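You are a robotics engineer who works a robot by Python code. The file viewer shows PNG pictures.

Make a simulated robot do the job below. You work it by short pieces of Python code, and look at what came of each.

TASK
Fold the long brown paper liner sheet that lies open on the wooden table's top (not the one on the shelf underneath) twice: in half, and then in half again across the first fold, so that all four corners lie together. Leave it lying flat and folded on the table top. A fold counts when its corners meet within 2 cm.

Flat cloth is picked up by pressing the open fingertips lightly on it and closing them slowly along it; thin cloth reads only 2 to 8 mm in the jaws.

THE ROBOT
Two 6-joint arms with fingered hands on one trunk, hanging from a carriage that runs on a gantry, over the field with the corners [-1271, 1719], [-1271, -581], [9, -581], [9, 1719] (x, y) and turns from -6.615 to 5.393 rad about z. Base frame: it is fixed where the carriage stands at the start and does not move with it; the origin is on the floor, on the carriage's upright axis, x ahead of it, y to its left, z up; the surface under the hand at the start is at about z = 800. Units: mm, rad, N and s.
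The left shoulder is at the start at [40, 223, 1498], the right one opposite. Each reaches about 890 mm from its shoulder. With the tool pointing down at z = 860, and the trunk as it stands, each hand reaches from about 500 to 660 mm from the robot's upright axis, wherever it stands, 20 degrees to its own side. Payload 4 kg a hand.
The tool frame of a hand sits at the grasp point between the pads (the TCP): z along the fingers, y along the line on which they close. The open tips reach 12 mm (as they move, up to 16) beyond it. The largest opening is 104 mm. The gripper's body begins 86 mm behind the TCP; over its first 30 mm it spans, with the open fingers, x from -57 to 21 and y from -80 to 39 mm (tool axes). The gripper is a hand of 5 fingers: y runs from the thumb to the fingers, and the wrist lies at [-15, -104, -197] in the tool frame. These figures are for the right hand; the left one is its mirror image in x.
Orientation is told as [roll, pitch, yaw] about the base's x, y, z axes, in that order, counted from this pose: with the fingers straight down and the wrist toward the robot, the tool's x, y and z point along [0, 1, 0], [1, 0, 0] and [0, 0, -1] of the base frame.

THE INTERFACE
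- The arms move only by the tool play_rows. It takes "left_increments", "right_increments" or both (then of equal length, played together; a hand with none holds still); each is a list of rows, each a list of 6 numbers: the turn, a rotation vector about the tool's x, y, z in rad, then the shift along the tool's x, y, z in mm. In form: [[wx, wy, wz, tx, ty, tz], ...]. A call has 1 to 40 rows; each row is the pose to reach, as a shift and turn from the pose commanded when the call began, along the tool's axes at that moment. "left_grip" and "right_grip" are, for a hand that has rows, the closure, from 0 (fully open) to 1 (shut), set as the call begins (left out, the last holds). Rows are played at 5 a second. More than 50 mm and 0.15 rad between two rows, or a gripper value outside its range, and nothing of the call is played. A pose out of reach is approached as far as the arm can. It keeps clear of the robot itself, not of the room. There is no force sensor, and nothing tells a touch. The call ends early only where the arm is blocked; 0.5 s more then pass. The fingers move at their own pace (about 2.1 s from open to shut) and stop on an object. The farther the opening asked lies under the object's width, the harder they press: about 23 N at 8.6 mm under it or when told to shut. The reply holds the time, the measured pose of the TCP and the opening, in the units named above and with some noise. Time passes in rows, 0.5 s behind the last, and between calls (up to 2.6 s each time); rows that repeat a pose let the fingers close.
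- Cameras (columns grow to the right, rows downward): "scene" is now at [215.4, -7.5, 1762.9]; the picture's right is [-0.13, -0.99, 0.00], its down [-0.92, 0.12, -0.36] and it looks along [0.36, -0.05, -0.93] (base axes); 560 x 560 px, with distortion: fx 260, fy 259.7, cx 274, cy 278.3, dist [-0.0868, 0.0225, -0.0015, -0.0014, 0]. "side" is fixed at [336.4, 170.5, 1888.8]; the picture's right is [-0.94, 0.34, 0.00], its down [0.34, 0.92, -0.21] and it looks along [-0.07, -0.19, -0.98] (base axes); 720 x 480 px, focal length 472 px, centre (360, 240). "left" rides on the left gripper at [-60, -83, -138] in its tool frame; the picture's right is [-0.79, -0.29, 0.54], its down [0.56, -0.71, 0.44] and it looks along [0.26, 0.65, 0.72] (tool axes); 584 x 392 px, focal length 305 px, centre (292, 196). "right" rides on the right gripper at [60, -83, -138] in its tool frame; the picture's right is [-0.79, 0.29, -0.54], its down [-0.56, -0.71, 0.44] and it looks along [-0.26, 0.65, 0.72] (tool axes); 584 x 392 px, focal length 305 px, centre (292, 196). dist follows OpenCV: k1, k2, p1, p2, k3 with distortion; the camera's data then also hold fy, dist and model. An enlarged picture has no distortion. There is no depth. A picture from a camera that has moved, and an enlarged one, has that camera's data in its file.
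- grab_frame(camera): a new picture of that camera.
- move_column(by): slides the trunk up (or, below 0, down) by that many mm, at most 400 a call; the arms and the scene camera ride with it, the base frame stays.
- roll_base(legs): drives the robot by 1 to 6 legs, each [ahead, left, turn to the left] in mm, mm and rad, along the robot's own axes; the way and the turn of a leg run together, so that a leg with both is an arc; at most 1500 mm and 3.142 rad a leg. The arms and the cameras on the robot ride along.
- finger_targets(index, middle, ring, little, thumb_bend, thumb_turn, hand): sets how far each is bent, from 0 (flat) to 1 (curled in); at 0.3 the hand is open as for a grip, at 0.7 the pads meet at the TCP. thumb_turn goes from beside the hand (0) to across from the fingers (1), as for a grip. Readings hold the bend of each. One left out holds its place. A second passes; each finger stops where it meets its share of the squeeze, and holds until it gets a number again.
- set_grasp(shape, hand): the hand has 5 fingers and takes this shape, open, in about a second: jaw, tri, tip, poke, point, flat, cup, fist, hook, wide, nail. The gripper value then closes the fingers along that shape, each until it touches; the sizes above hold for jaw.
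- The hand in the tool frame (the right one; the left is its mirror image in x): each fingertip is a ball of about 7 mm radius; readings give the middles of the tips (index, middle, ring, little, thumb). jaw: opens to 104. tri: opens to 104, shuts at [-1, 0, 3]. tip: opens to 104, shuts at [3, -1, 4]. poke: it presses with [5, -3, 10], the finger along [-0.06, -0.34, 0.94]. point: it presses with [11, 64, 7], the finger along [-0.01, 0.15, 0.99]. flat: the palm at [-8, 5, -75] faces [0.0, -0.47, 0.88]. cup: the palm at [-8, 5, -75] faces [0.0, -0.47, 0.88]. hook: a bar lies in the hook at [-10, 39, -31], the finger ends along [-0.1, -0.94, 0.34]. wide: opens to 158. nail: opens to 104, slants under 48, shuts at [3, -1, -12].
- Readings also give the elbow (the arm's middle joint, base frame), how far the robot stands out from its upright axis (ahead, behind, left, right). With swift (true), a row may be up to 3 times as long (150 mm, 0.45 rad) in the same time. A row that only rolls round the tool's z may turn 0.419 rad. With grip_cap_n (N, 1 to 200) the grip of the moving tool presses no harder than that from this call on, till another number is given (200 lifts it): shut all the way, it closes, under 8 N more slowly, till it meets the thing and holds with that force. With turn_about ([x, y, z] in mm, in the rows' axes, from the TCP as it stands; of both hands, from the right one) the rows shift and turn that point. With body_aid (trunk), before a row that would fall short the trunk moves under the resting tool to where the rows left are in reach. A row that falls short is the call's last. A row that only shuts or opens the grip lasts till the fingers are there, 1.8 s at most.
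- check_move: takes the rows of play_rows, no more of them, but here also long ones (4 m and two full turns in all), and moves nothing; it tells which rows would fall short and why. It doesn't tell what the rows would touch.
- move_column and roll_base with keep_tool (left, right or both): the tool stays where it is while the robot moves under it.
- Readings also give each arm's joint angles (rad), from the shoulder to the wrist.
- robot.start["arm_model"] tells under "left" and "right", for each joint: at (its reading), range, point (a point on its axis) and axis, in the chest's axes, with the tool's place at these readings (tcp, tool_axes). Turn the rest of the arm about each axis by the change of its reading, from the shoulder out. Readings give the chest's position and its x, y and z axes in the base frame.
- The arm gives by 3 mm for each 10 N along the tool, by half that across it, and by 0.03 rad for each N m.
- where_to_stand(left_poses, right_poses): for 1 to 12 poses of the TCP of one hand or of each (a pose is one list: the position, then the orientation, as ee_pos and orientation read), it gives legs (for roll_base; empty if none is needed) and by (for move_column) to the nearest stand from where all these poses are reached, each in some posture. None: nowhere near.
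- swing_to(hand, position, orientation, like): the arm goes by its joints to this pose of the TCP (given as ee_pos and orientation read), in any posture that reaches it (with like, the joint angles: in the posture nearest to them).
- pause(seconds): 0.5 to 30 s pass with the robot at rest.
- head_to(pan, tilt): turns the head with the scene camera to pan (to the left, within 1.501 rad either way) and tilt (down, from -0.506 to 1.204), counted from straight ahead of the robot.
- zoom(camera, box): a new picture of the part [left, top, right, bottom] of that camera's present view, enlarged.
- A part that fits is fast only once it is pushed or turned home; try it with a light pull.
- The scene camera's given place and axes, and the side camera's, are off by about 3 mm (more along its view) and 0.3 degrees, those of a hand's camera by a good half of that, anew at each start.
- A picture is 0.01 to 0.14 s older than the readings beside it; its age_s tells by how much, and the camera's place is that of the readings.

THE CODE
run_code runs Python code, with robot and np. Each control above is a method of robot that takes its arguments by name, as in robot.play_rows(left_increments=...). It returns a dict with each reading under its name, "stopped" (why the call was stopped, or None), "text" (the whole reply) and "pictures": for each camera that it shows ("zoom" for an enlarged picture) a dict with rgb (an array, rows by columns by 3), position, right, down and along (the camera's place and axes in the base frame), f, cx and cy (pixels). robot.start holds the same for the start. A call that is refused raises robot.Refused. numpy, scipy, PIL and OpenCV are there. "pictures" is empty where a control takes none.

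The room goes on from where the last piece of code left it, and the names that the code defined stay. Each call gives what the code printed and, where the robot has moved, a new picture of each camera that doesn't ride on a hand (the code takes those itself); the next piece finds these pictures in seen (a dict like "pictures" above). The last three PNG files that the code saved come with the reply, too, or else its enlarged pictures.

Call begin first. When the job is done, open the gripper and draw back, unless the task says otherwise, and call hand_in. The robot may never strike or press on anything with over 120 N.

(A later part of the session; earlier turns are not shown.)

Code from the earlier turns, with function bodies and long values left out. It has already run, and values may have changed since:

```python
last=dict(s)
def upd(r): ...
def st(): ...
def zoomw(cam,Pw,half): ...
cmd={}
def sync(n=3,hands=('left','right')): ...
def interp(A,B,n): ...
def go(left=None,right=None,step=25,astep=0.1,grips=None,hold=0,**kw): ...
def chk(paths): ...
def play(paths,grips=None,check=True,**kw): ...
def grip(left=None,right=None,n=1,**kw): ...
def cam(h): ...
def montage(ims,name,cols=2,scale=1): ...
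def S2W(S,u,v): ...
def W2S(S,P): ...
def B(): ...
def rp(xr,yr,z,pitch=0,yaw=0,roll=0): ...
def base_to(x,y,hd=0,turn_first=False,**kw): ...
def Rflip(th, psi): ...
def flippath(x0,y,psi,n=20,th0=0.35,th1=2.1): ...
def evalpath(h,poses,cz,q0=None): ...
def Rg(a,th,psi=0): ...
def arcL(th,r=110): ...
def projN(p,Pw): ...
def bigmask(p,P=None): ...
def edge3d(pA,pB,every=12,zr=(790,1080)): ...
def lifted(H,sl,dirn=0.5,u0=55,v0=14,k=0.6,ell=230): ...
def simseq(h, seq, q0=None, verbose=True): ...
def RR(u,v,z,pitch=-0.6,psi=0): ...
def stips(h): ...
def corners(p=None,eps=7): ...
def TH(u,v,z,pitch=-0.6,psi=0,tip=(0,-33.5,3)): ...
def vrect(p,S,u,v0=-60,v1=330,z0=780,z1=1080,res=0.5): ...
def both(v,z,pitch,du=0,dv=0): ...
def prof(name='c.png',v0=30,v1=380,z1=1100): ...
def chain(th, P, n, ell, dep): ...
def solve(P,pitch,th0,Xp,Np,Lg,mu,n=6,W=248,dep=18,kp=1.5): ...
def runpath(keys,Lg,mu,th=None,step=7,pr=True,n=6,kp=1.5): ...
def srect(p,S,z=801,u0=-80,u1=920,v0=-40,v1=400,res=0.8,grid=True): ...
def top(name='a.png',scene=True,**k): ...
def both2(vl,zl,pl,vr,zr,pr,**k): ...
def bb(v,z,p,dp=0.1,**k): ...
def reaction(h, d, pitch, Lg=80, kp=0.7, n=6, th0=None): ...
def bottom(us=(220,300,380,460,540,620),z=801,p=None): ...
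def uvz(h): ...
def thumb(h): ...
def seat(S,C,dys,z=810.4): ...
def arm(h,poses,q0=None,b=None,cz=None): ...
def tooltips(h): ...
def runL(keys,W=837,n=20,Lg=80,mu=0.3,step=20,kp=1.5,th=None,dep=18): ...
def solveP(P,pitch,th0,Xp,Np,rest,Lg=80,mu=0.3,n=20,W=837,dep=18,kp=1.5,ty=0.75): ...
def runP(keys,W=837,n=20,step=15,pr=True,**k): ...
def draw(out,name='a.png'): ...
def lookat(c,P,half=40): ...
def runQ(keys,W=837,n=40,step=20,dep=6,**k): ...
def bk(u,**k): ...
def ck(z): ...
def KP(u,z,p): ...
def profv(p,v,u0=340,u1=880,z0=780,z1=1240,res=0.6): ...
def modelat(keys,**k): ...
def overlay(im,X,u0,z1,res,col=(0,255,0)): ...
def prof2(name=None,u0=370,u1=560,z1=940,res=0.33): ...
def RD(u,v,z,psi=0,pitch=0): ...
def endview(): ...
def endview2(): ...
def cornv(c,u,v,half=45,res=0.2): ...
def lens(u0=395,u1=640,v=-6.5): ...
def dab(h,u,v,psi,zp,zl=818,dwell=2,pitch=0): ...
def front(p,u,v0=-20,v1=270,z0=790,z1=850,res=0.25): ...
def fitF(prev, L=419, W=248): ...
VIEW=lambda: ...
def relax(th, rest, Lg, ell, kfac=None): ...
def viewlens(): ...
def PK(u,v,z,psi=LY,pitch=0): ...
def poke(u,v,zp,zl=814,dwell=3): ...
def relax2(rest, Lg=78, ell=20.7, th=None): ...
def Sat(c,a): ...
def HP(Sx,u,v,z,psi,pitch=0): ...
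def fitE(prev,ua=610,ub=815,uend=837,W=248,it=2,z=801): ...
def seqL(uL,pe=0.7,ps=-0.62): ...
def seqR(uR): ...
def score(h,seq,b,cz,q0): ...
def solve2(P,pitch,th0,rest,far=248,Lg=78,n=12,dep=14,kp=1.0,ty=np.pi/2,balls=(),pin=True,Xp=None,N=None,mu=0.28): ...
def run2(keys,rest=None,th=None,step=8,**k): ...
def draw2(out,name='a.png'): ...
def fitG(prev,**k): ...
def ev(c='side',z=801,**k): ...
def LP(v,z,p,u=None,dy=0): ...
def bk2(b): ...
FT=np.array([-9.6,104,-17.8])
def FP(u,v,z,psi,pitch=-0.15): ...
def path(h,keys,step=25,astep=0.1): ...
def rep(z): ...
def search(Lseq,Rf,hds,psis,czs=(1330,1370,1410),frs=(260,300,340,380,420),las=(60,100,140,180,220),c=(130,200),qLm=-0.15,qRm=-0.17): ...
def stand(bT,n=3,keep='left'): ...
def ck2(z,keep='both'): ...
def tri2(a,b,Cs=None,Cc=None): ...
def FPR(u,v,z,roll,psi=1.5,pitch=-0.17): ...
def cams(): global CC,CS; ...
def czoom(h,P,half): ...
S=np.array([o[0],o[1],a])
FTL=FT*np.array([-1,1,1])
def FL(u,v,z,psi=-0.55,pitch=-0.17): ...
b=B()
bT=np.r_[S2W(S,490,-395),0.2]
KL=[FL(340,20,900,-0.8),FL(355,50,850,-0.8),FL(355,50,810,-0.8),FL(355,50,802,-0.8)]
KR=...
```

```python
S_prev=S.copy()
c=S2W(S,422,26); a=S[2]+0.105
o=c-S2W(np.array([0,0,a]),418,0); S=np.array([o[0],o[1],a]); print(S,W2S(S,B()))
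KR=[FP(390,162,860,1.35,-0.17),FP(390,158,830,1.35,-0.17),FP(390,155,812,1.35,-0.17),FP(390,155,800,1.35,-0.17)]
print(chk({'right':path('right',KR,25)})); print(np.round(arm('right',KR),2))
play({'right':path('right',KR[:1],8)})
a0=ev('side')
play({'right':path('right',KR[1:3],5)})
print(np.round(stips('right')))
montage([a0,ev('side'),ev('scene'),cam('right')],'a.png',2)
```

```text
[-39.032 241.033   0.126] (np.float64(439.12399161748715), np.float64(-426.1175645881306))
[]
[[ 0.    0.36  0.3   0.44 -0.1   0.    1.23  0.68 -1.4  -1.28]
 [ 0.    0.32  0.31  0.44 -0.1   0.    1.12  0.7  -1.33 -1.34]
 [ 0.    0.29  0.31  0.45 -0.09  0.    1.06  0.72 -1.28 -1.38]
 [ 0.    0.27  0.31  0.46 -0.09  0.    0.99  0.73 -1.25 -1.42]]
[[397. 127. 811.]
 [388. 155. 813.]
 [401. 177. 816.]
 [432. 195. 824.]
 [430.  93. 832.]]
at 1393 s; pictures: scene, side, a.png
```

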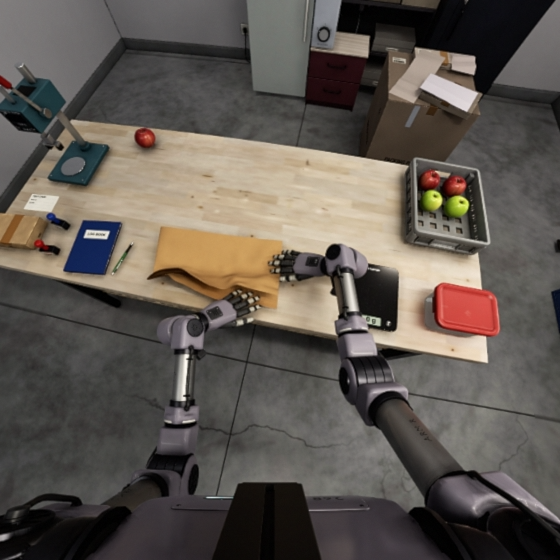

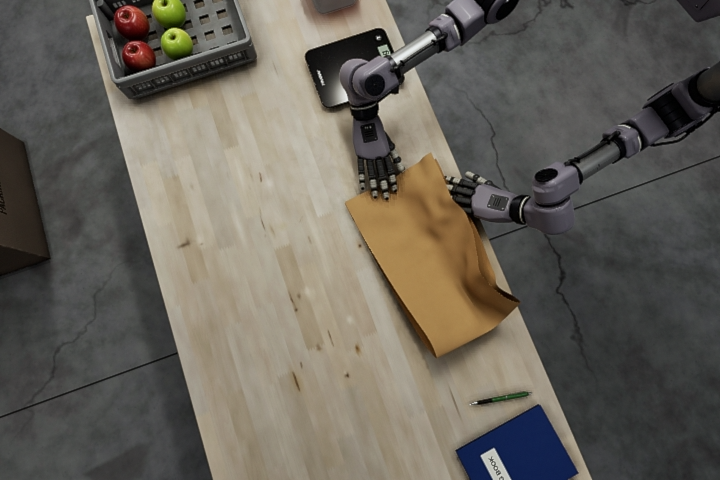

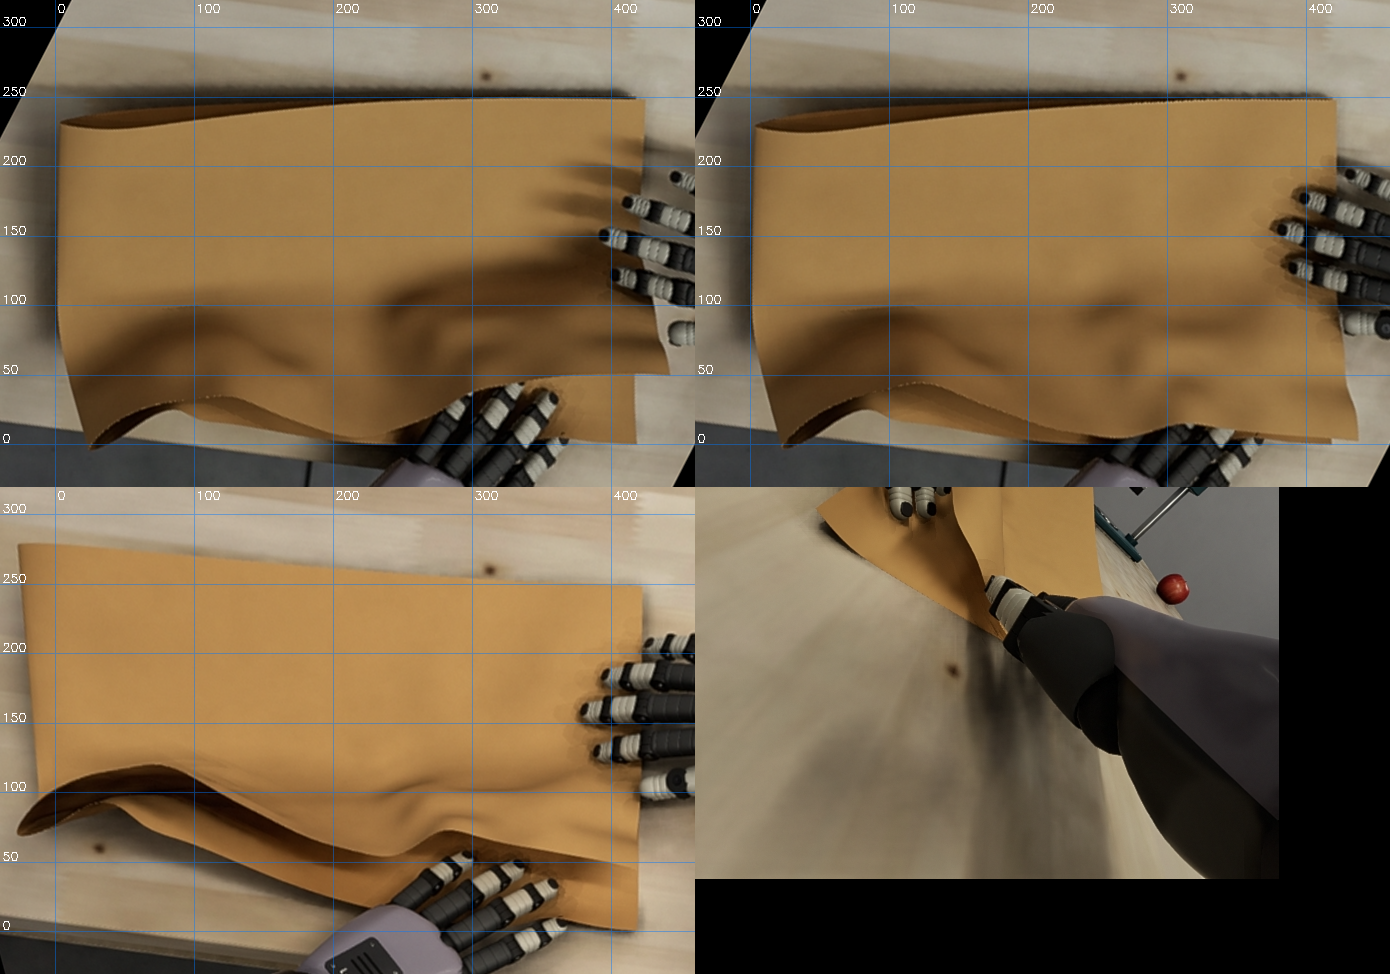

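```python
go(right=FP(390,155,800,1.35,-0.17),step=4,hold=1); rep(800)
P,R=cmd['left']
go(left=(P+[0,0,18],R),step=6)
P,R=cmd['left']
go(left=(P+np.r_[S2W(S,-30,-90)-S2W(S,0,0),15],R),step=15)
print(np.round(stips('left')))
montage([ev('side'),ev('scene'),cam('right'),cam('left')],'a.png',2)
```

```text
800 1.7 [807. 807. 808. 815. 823.] [0.02, 0.0, 0.0, 0.01, 0.7, 0.01] [0.0, -0.189, 1.479]
[[ 334.  -84.  842.]
 [ 327.  -58.  839.]
 [ 304.  -45.  841.]
 [ 270.  -41.  848.]
 [ 314. -132.  856.]]
at 1398 s; pictures: scene, side, a.png
```

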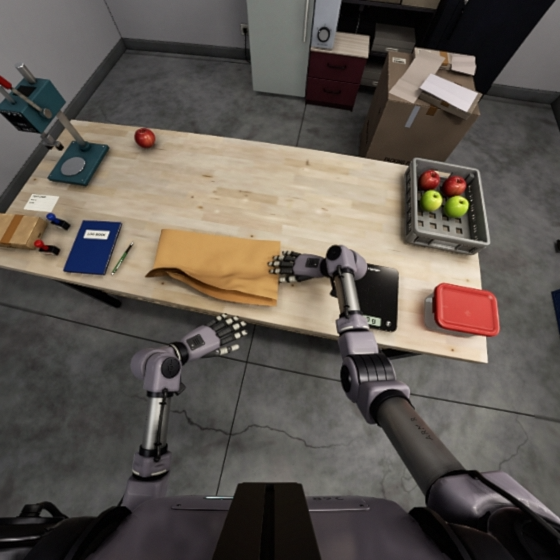

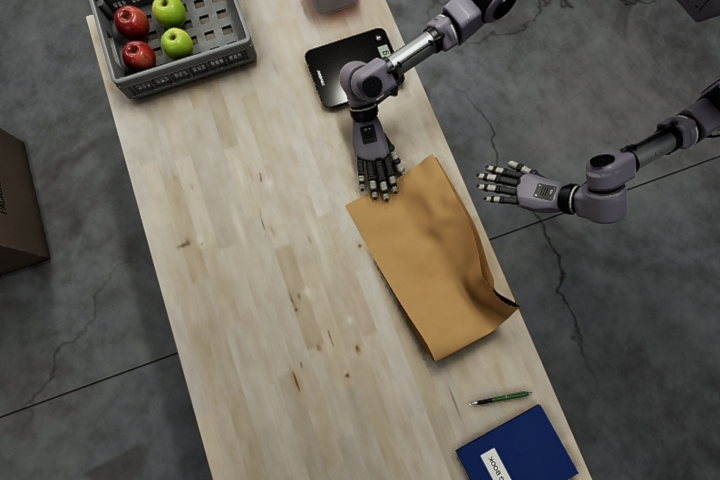

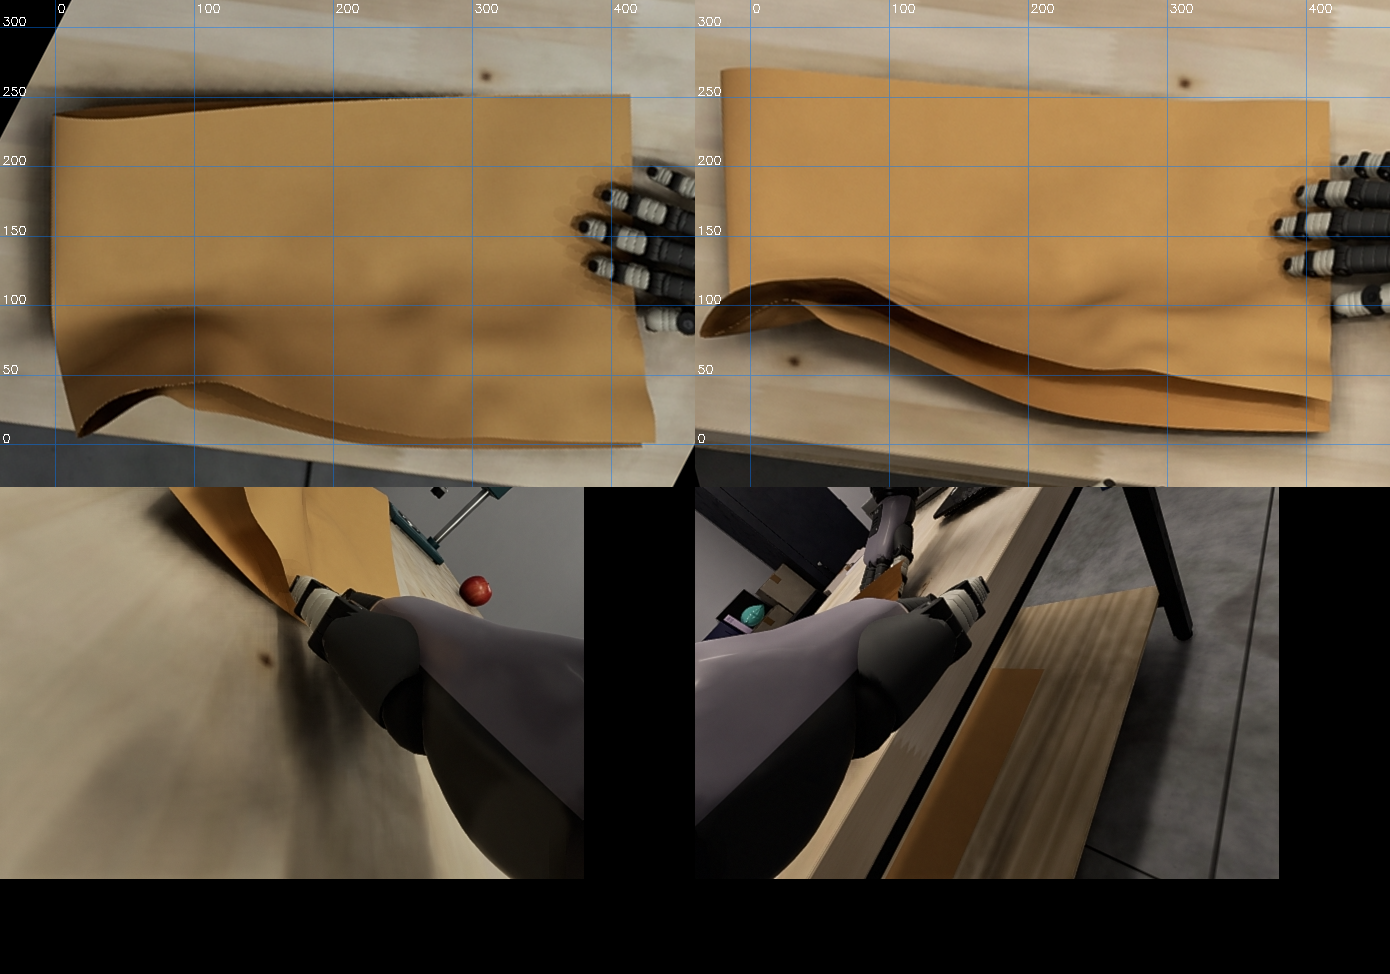

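```python
def arcp(u,va,phi,psi,r=40,n=9,za=803,F=None):
    f=np.radians(phi); F=F or FL
    return F(u,va-r*np.cos(f)-n*np.sin(f),za+r*np.sin(f)-n*np.cos(f),psi)
ps=-0.45
K=[FL(150,-50,835,ps),FL(150,10,822,ps),arcp(150,103,45,ps),arcp(150,103,70,ps),arcp(150,103,95,ps),arcp(150,103,120,ps),arcp(150,103,140,ps),arcp(150,103,155,ps)]
print(np.round(arm('left',K),2)); print(chk({'left':path('left',K,20)}))
play({'left':path('left',K[:1],20)})
play({'left':path('left',K[1:5],8)})
a0=ev('side'); a1=ev('scene')
play({'left':path('left',K[5:],6)})
montage([a0,a1,ev('side'),ev('scene'),cam('right'),cam('left')],'a.png',2)
```

```text
[[ 0.    0.3   0.45 -0.62  0.48  0.    2.07  0.75 -0.64 -0.5 ]
 [ 0.    0.33  0.58 -0.41  0.39  0.    1.93  0.76 -0.76 -0.57]
 [ 0.    0.35  0.7  -0.22  0.33  0.    1.81  0.74 -0.86 -0.6 ]
 [ 0.    0.36  0.69 -0.19  0.33  0.    1.82  0.73 -0.9  -0.57]
 [ 0.    0.37  0.71 -0.14  0.31  0.    1.8   0.72 -0.92 -0.57]
 [ 0.    0.37  0.7  -0.08  0.29  0.    1.74  0.71 -0.94 -0.59]
 [ 0.    0.37  0.68 -0.04  0.28  0.    1.69  0.71 -0.93 -0.62]
 [ 0.    0.37  0.67 -0.01  0.26  0.    1.64  0.72 -0.92 -0.65]]
[]
at 1408 s; pictures: scene, side, a.png
```

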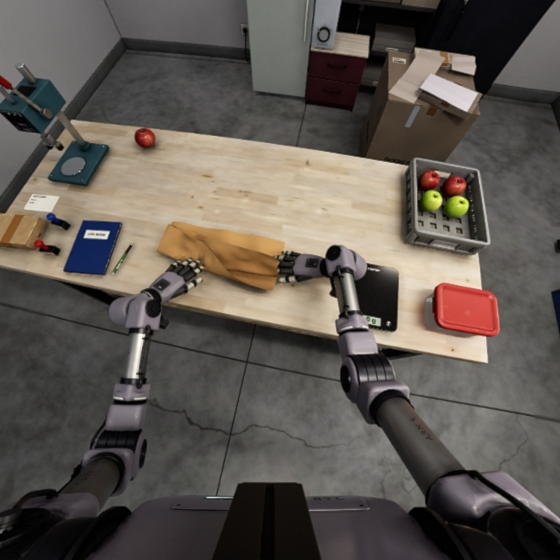

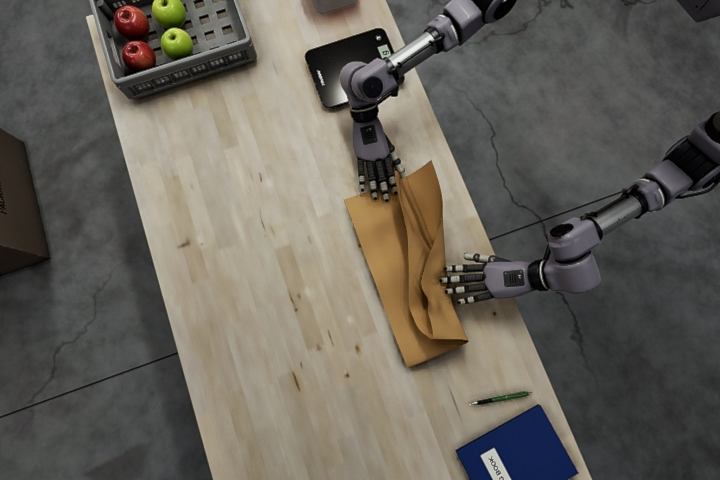

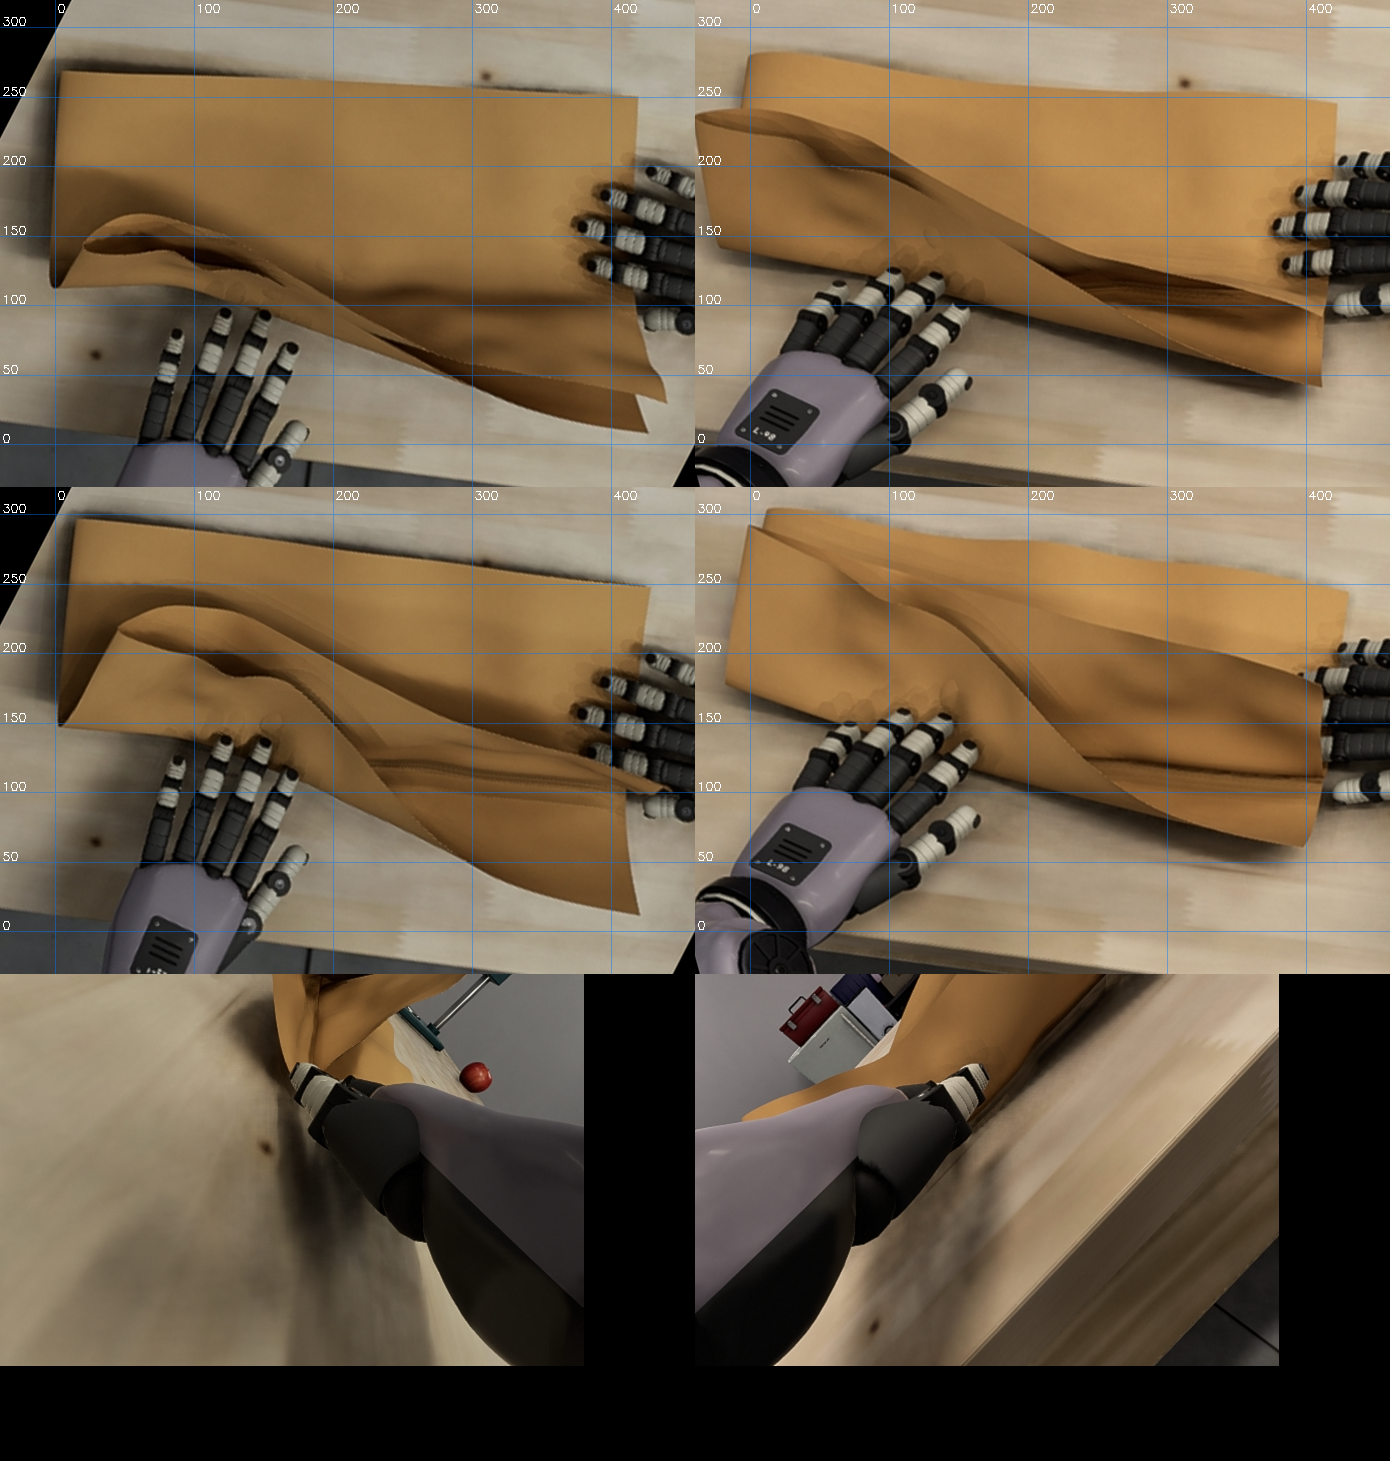

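```python
play({'left':path('left',[arcp(150,103,120,ps),arcp(150,103,90,ps),FL(150,20,850,ps),FL(130,-40,900,ps),FL(110,-30,990,ps)],12)})
cams()
montage([ev('side'),ev('scene')],'a.png',2)
print(np.round(tooltips('right'),1))
```

```text
Traceback (most recent call last):
  File "code205", line 1, in <module>
    play({'left':path('left',[arcp(150,103,120,ps),arcp(150,103,90,ps),FL(150,20,850,ps),FL(130,-40,900,ps),FL(110,-30,990,ps)],12)})
    ~~~~^^^^^^^^^^^^^^^^^^^^^^^^^^^^^^^^^^^^^^^^^^^^^^^^^^^^^^^^^^^^^^^^^^^^^^^^^^^^^^^^^^^^^^^^^^^^^^^^^^^^^^^^^^^^^^^^^^^^^^^^^^^^^
  File "code9", line 12, in play
    if bad: raise RuntimeError('would fall short: %s'%bad)
            ^^^^^^^^^^^^^^^^^^^^^^^^^^^^^^^^^^^^^^^^^^^^^^
RuntimeError: would fall short: [('left hand would fall short', "row 25, 26, 27 (row 25: the arm can't take that pose from this posture; short by 11.0 mm and 0.0 rad; the last pose is in reach with the trunk moved by 50.0 mm; with body_aid the robot looks for a place from which the rows are in reach)")]
at 1408 s; pictures: scene, side
```

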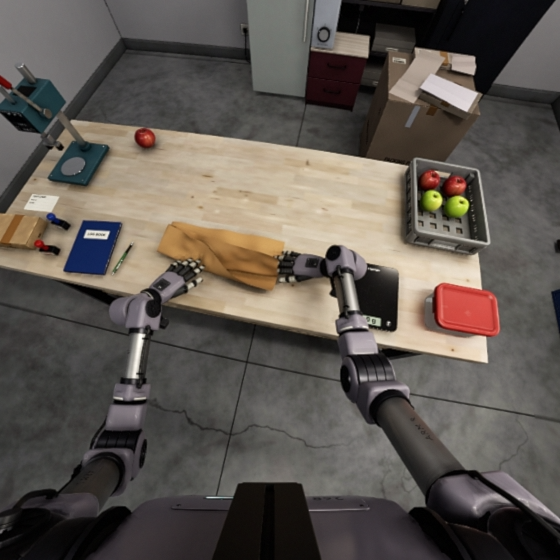

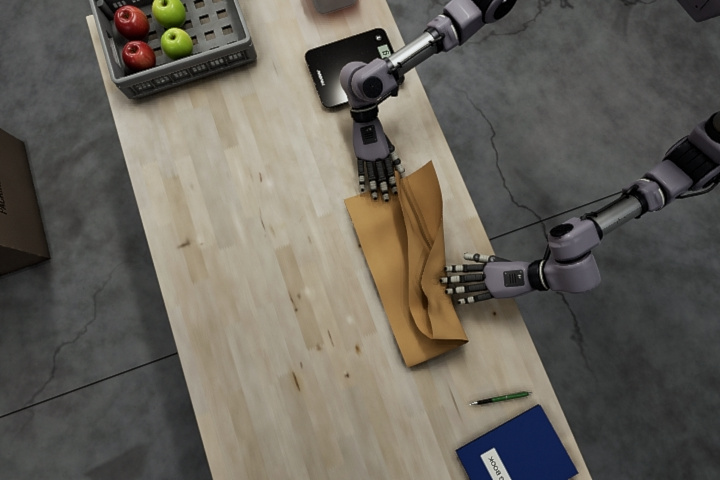

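```python
play({'left':path('left',[arcp(150,103,120,ps),arcp(150,103,90,ps),FL(150,20,850,ps),FL(140,10,900,ps),FL(130,40,970,ps)],12)})
cams()
montage([ev('side'),ev('scene')],'a.png',2)
print(np.round(tooltips('right'),1))
```

```text
[[ 14.7  94.8 -21.8]
 [-10.6 108.1 -21.2]
 [-34.3  98.9 -23.4]
 [-58.8  74.2 -35.3]
 [ 41.1  55.9 -47.2]]
at 1413 s; pictures: scene, side, a.png
```

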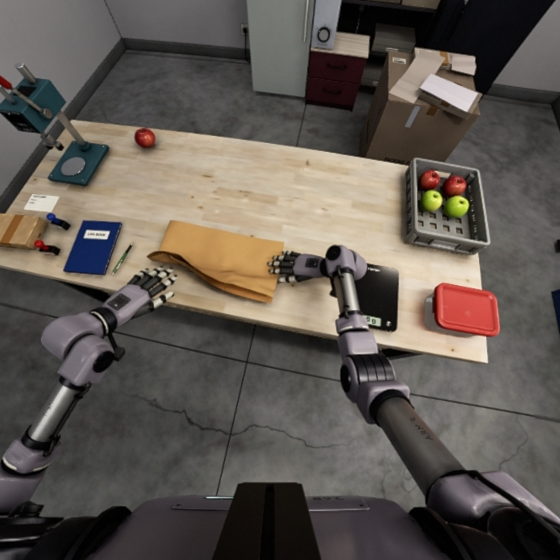

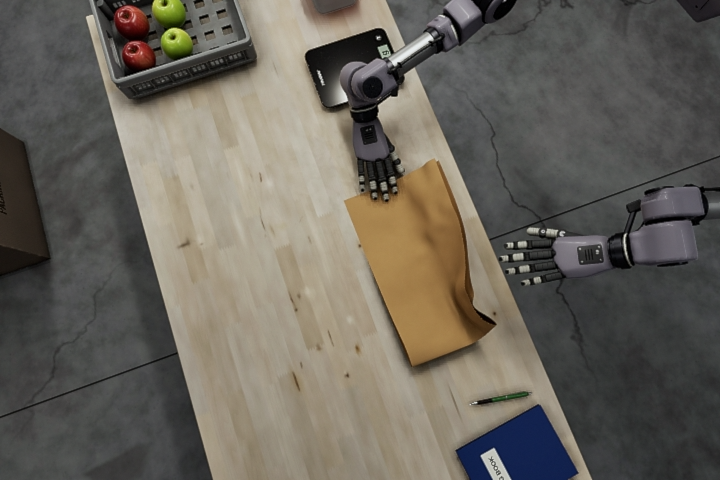

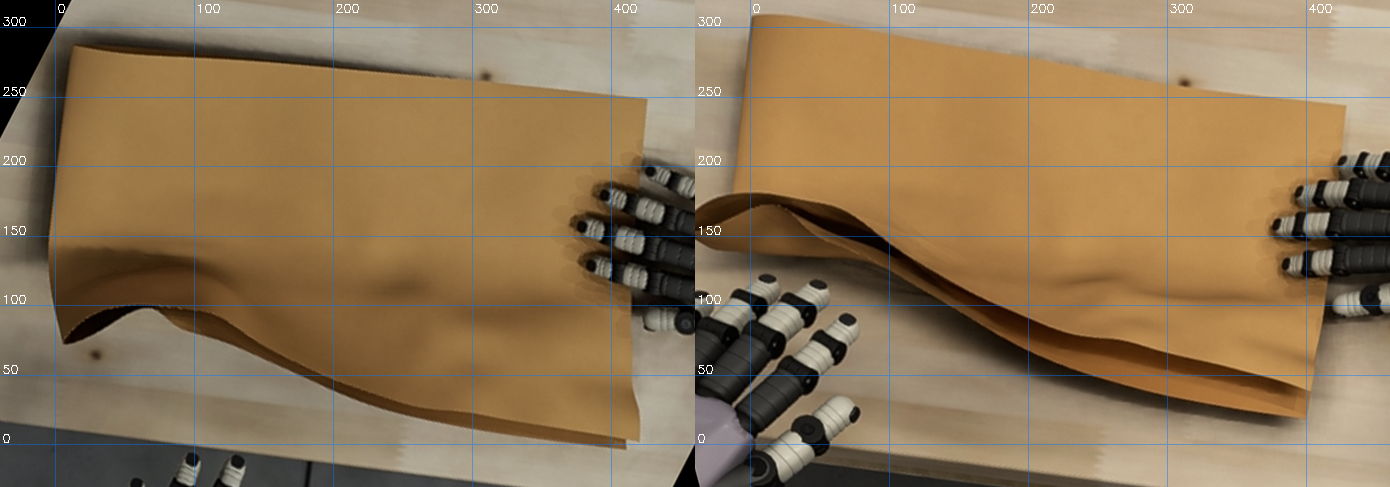

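```python
c=S2W(S,426,247); a=S[2]-0.11
o=c-S2W(np.array([0,0,a]),418,248); S=np.array([o[0],o[1],a]); print(S,W2S(S,B()))
UR=385
def RP(v,z,p,u=None,dy=0): return RR(UR if u is None else u,v,z,p,dy)
qRp=[0.1,-0.1,0,1.7,0.1,-1.4,-0.1]; qLf=[0.3,-0.1,0,1.17,-0.6,-1.43,1.56]
Rseq=[RP(100,850,-0.55,470),RP(100,850,-0.55),RP(131,896,-0.15),RP(160,880,0.35),RP(153,815,0.8)]
out=[]
for hd in (-0.3,-0.15,0,0.15):
  for cz in (1360,1400):
    for ub in (40,80,120,160,200):
      for vb in (-360,-320,-280,-240):
        b=np.r_[S2W(S,ub,vb),S[2]+hd]
        sr=score('right',Rseq,b,cz,qRp)
        if sr[0]>0.01: continue
        mr=min(sr[3]+0.14,sr[1]-0.17,(sr[4]-0.6)/2,sr[2]-0.05)
        for ut in (170,200):
            sl=score('left',[FL(ut,232,850,-1.65),FL(ut,232,800,-1.65)],b,cz,qLf)
            if sl[0]>0.01: continue
            out.append((round(min(mr,sl[3]+0.15,sl[1]-0.15,(sl[4]-0.6)/2,sl[2]),2),ut,hd,cz,ub,vb,np.round(sl,2).tolist(),np.round(sr,2).tolist()))
out.sort(key=lambda t:-t[0])
for ut in (170,200):
    for o in [o for o in out if o[1]==ut][:4]: print(o)
```

```text
[  4.88  263.445   0.016] (np.float64(504.9383740018762), np.float64(-419.6085784641641))
(np.float64(0.02), 170, -0.15, 1360, 80, -280, [0.0, 0.26, 0.31, -0.09, 0.99, 1052.99, -1.39], [0.0, 0.19, 0.31, -0.09, 0.99, 1015.57, -0.25])
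(np.float64(-0.01), 170, -0.3, 1360, 40, -280, [0.0, 0.32, 0.38, -0.02, 1.15, 1038.68, -1.35], [0.0, 0.18, 0.25, -0.15, 0.63, 1015.04, -0.42])
(np.float64(-0.01), 170, -0.3, 1360, 40, -240, [0.0, 0.39, 0.35, -0.05, 1.34, 1026.17, -1.38], [0.0, 0.18, 0.26, -0.15, 0.95, 1015.09, -0.36])
(np.float64(-0.01), 170, -0.15, 1360, 80, -240, [0.0, 0.35, 0.28, -0.12, 1.21, 1036.14, -1.44], [0.0, 0.16, 0.27, -0.08, 1.21, 1015.36, -0.18])
(np.float64(0.0), 200, -0.15, 1360, 80, -280, [0.0, 0.25, 0.25, -0.15, 0.94, 1058.38, -1.35], [0.0, 0.19, 0.31, -0.09, 0.99, 1015.57, -0.25])
(np.float64(-0.01), 200, -0.3, 1360, 40, -280, [0.0, 0.31, 0.32, -0.08, 1.1, 1043.61, -1.31], [0.0, 0.18, 0.25, -0.15, 0.63, 1015.04, -0.42])
(np.float64(-0.01), 200, -0.3, 1360, 40, -240, [0.0, 0.38, 0.28, -0.12, 1.29, 1030.88, -1.35], [0.0, 0.18, 0.26, -0.15, 0.95, 1015.09, -0.36])
(np.float64(-0.03), 200, -0.3, 1400, 40, -240, [0.0, 0.3, 0.29, -0.11, 1.09, 1072.55, -1.24], [0.0, 0.14, 0.27, -0.13, 0.75, 1055.24, -0.33])
at 1413 s; pictures: none, as the robot has not moved
```

```python
P,R=cmd['right']
go(right=(P+[0,0,20],R),step=5)
go(right=(P+[20,-30,100],R),step=15)
def rel_flat(h,xr,yr,z,psi):
    P,R=rp(xr,yr,z,-0.17,psi); return (P-R@(FTL if h=='left' else FT),R)
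go(right=rel_flat('right',470,-90,1030,1.2),left=rel_flat('left',470,90,1030,-1.2),step=25)
bT=np.r_[S2W(S,80,-280),S[2]-0.15]; print(bT)
base_to(*bT)
r=upd(robot.move_column(by=float(1360-last['chest position'][2]))); sync()
upd(robot.set_grasp(shape='tri',hand='right')); grip(right=0.0,n=3)
st(); cams()
montage([ev('side'),ev('scene')],'a.png',2)
```

```text
[-273.772  178.869   -0.134]
left [170.1, 291.1, 1013.1] [0.0, -0.168, -1.345] w 37.3 q [0.11, 0.255, 0.0, 2.227, 1.011, -1.74, -0.677]
right [118.1, -63.4, 1009.9] [-0.001, -0.166, 1.057] w 98.0 q [0.11, 0.25, 0.0, 2.224, 1.004, -1.74, -0.684]
base [-277.2, 173.0, -0.143] chest [-274.4, 175.0, 1357.5] t 1427.7
at 1431 s; pictures: scene, side, a.png
```

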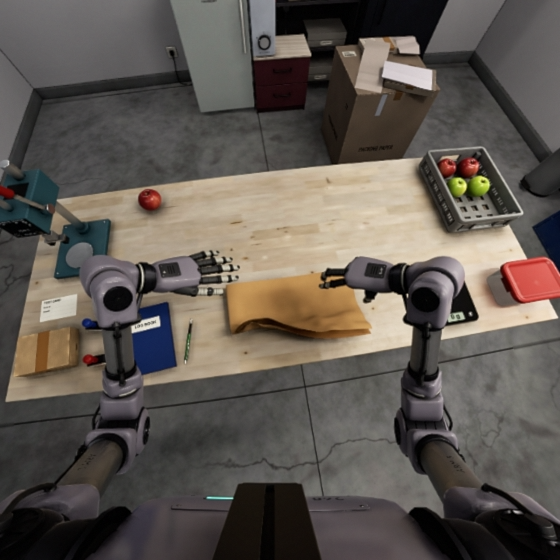

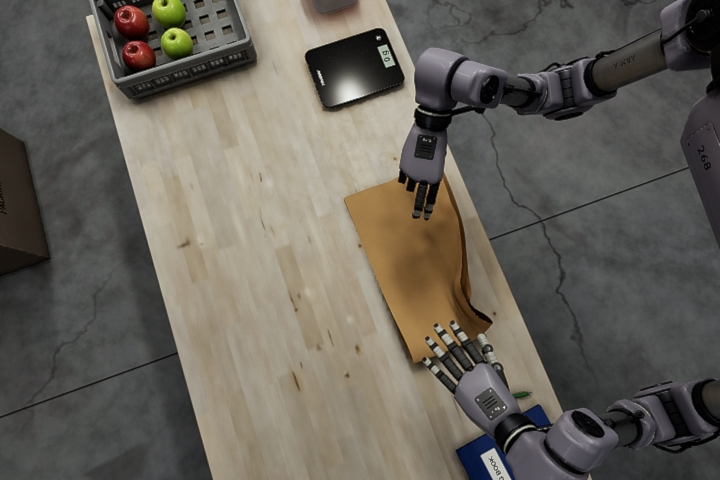

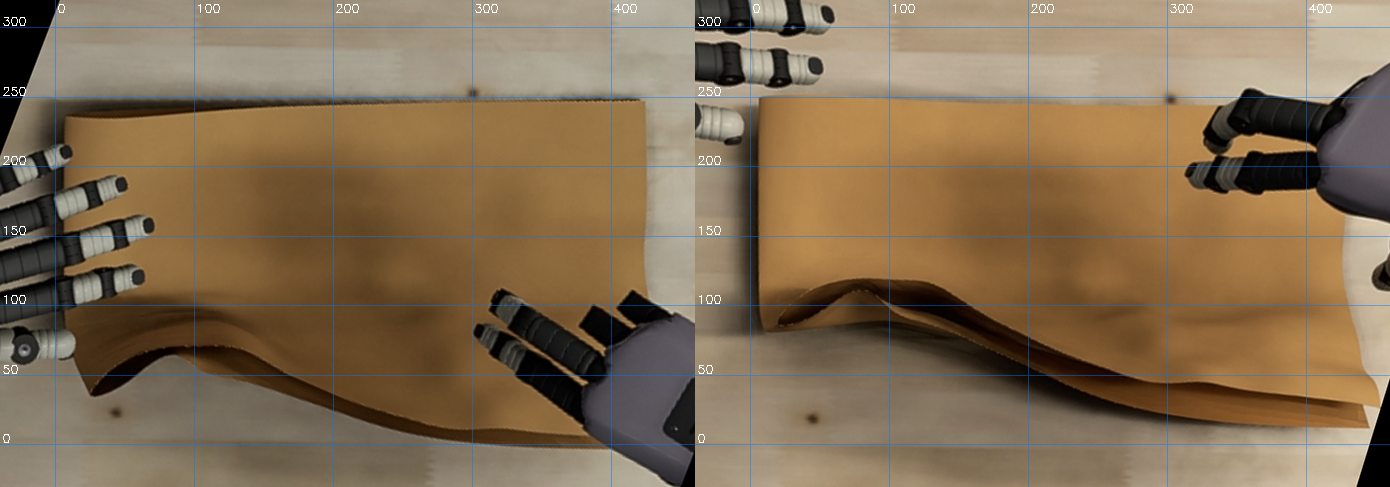

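```python
c=S2W(S,424,247); a=S[2]+0.015
o=c-S2W(np.array([0,0,a]),418,248); S=np.array([o[0],o[1],a]); print(S)
T=RR(480,190,880,-0.45,1.35)
print(np.round(arm('right',interp(cmd['right'],T,3)),2))
play({'right':path('right',[RR(480,170,960,-0.3,1.2),T],20)})
pr=cam('right'); pz=czoom('right',np.r_[S2W(S,412,120),830],150)
montage([pr,pz,front(pz,416,-10,260,790,900,0.3)],'a.png',2)
```

```text
[ -2.201 253.561   0.031]
[[ 0.    0.39  0.43  0.17  0.43  0.    1.9   1.29 -1.57 -0.95]
 [ 0.    0.35  0.39  0.34  0.46  0.    1.46  1.44 -1.62 -1.31]
 [ 0.    0.04  0.26  0.81  0.41  0.    0.49  1.32 -1.75 -1.92]]
at 1438 s; pictures: scene, side, a.png
```

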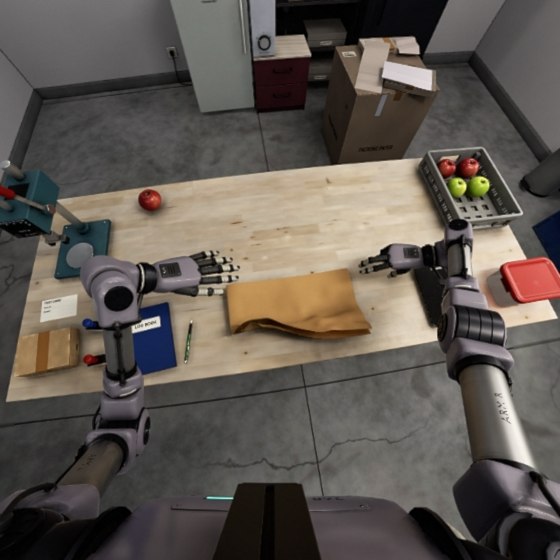

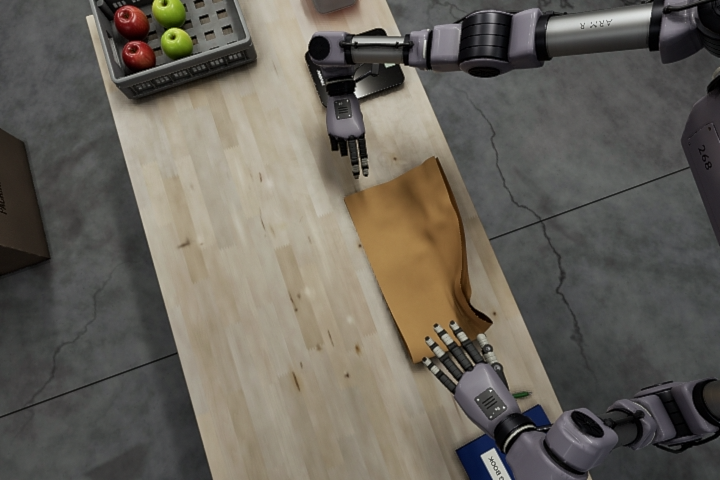

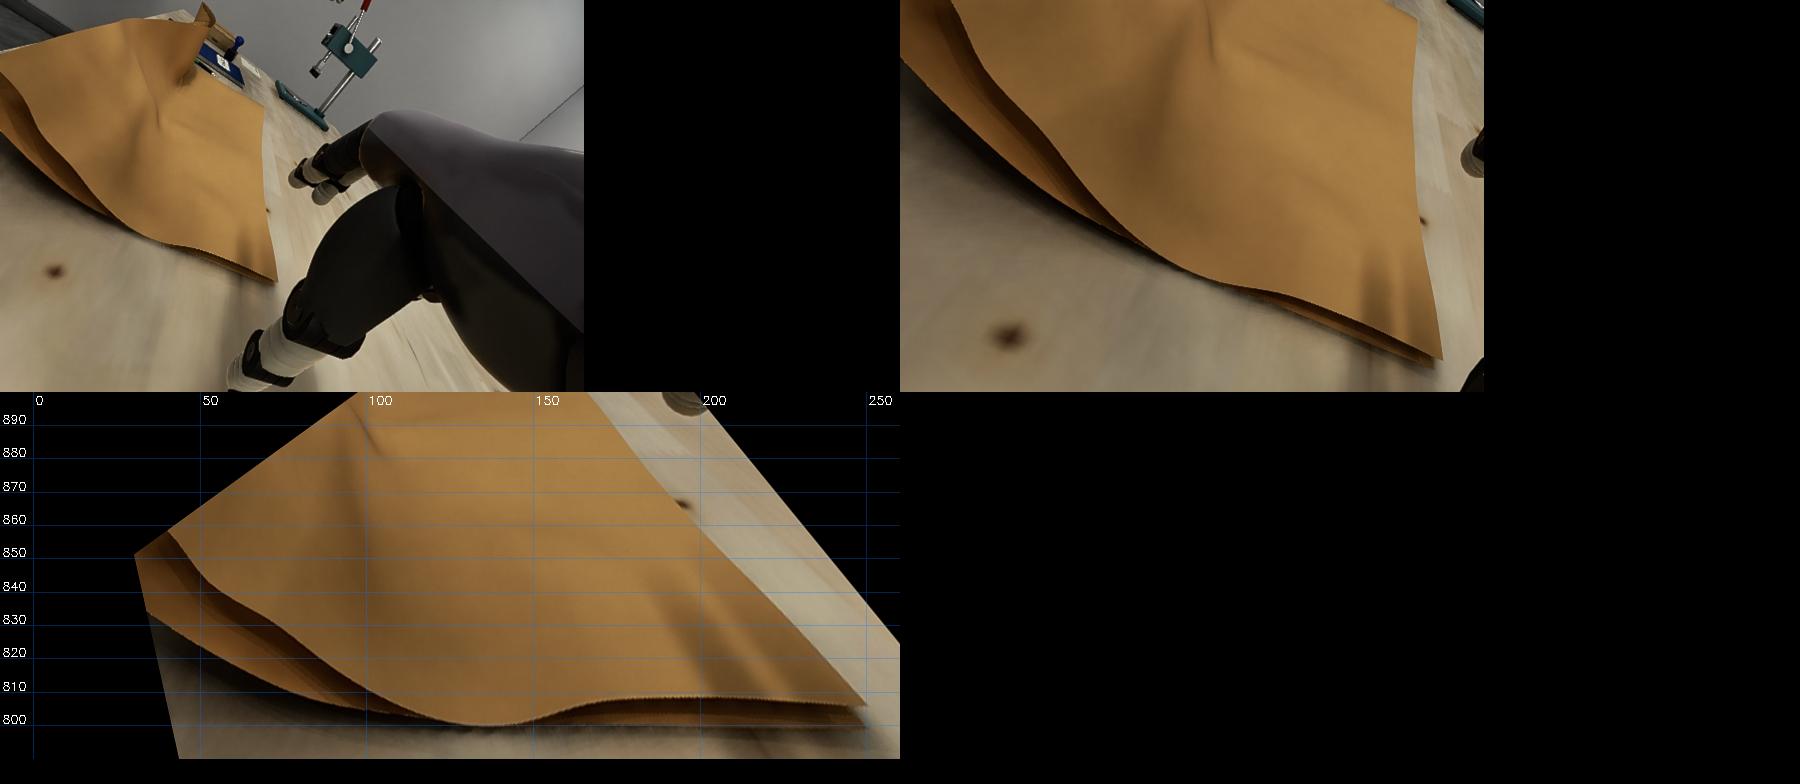

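```python
play({'right':path('right',[RR(490,150,950,-0.4,0.9),RR(500,60,960,-0.55,0.1)],20)})
KL=[FL(150,232,900,-1.6),FL(190,230,850,-1.65),FL(190,230,812,-1.65),FL(190,230,798,-1.65)]
print(chk({'left':path('left',KL,25)}))
play({'left':path('left',KL[:2],20)}); play({'left':path('left',KL[2:],5)})
def repl(): print(np.round(last['left_ee_pos'][2]-cmd['left'][0][2],1),np.round(np.array(stips('left'))).tolist(),last['left_bend'],last['left_orientation'])
repl(); cams()
def ev2(c='side',z=801):
    return srect(zoomw(c,np.r_[S2W(S,220,140),800],125 if c=='side' else 100),S,z=z,u0=-40,u1=480,v0=-40,v1=320,res=0.75)
montage([ev2('side'),ev2('scene'),cam('right'),cam('left')],'a.png',2)
```

```text
[]
1.6 [[178.0, 206.0, 809.0], [191.0, 230.0, 809.0], [183.0, 256.0, 807.0], [159.0, 282.0, 814.0], [130.0, 185.0, 820.0]] [0.0, 0.0, 0.0, 0.01, 0.7, 0.0] [0.002, -0.189, -1.619]
at 1455 s; pictures: scene, side, a.png
```

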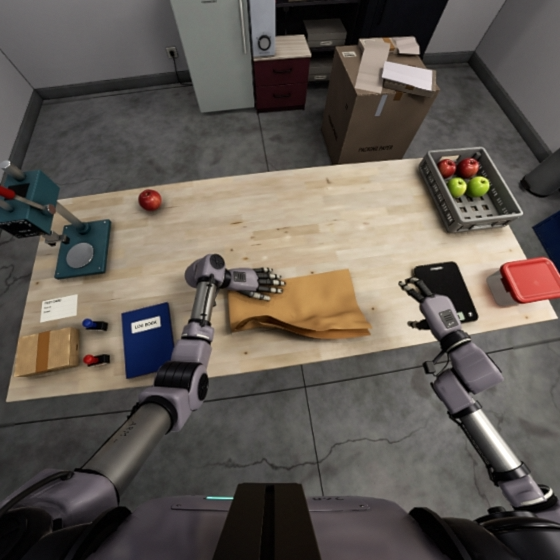

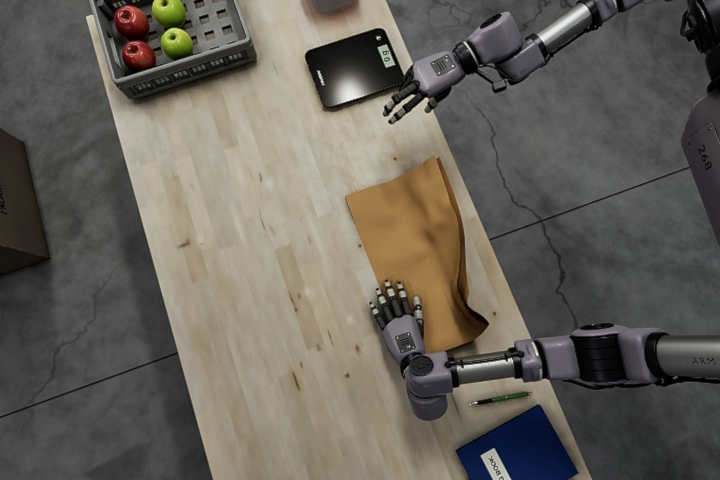

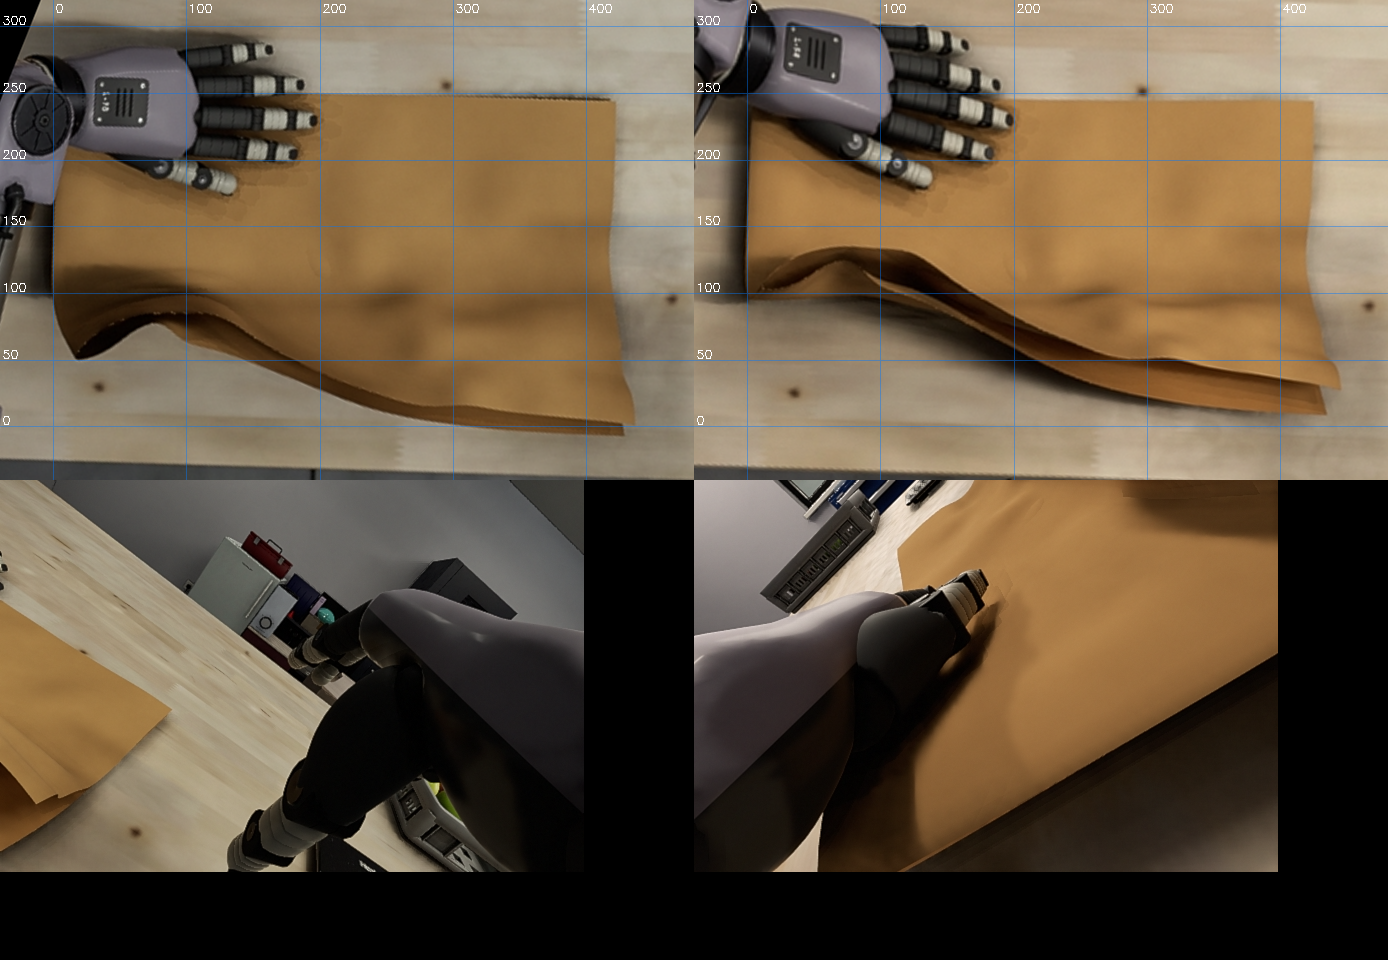

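```python
print('outer',tri2((428,-7),(434,9)),'inner',tri2((436,2),(445,28)))
print('outer385',tri2((392,-5),(397,10)),'inner385',tri2((398,4),(405,35)))
print(np.round(tooltips('right'),1))
for k in [RP(20,880,-0.6,400),RP(45,850,-0.6)]:
    P,R=k; print(np.round([np.r_[W2S(S,P+R@t),(P+R@t)[2]] for t in np.array(tooltips('right'))]).tolist(), np.round(arm('right',[k,k])[-1],2))
```

```text
outer [416.6   5.7 842.    2.4] inner [417.3  21.3 865.    3. ]
outer385 [382.5   6.9 839.5   2.1] inner385 [377.8  26.4 875.    1. ]
[[ 10.4  57.6   2.5]
 [-10.2  58.9   4.1]
 [-26.2  -8.6 -55.1]
 [-41.6  -9.6 -61.1]
 [  0.1 -59.5   0.5]]
[[390.0, 69.0, 910.0], [410.0, 71.0, 910.0], [426.0, -18.0, 921.0], [442.0, -22.0, 925.0], [400.0, -29.0, 846.0]] [ 0.    0.2   0.39 -0.67  0.19  0.    2.12  0.5  -0.21 -0.37]
[[375.0, 94.0, 880.0], [395.0, 96.0, 880.0], [411.0, 7.0, 891.0], [427.0, 3.0, 895.0], [385.0, -4.0, 816.0]] [ 0.    0.18  0.49 -0.58  0.11  0.    2.02  0.64 -0.23 -0.58]
at 1455 s; pictures: none, as the robot has not moved
```

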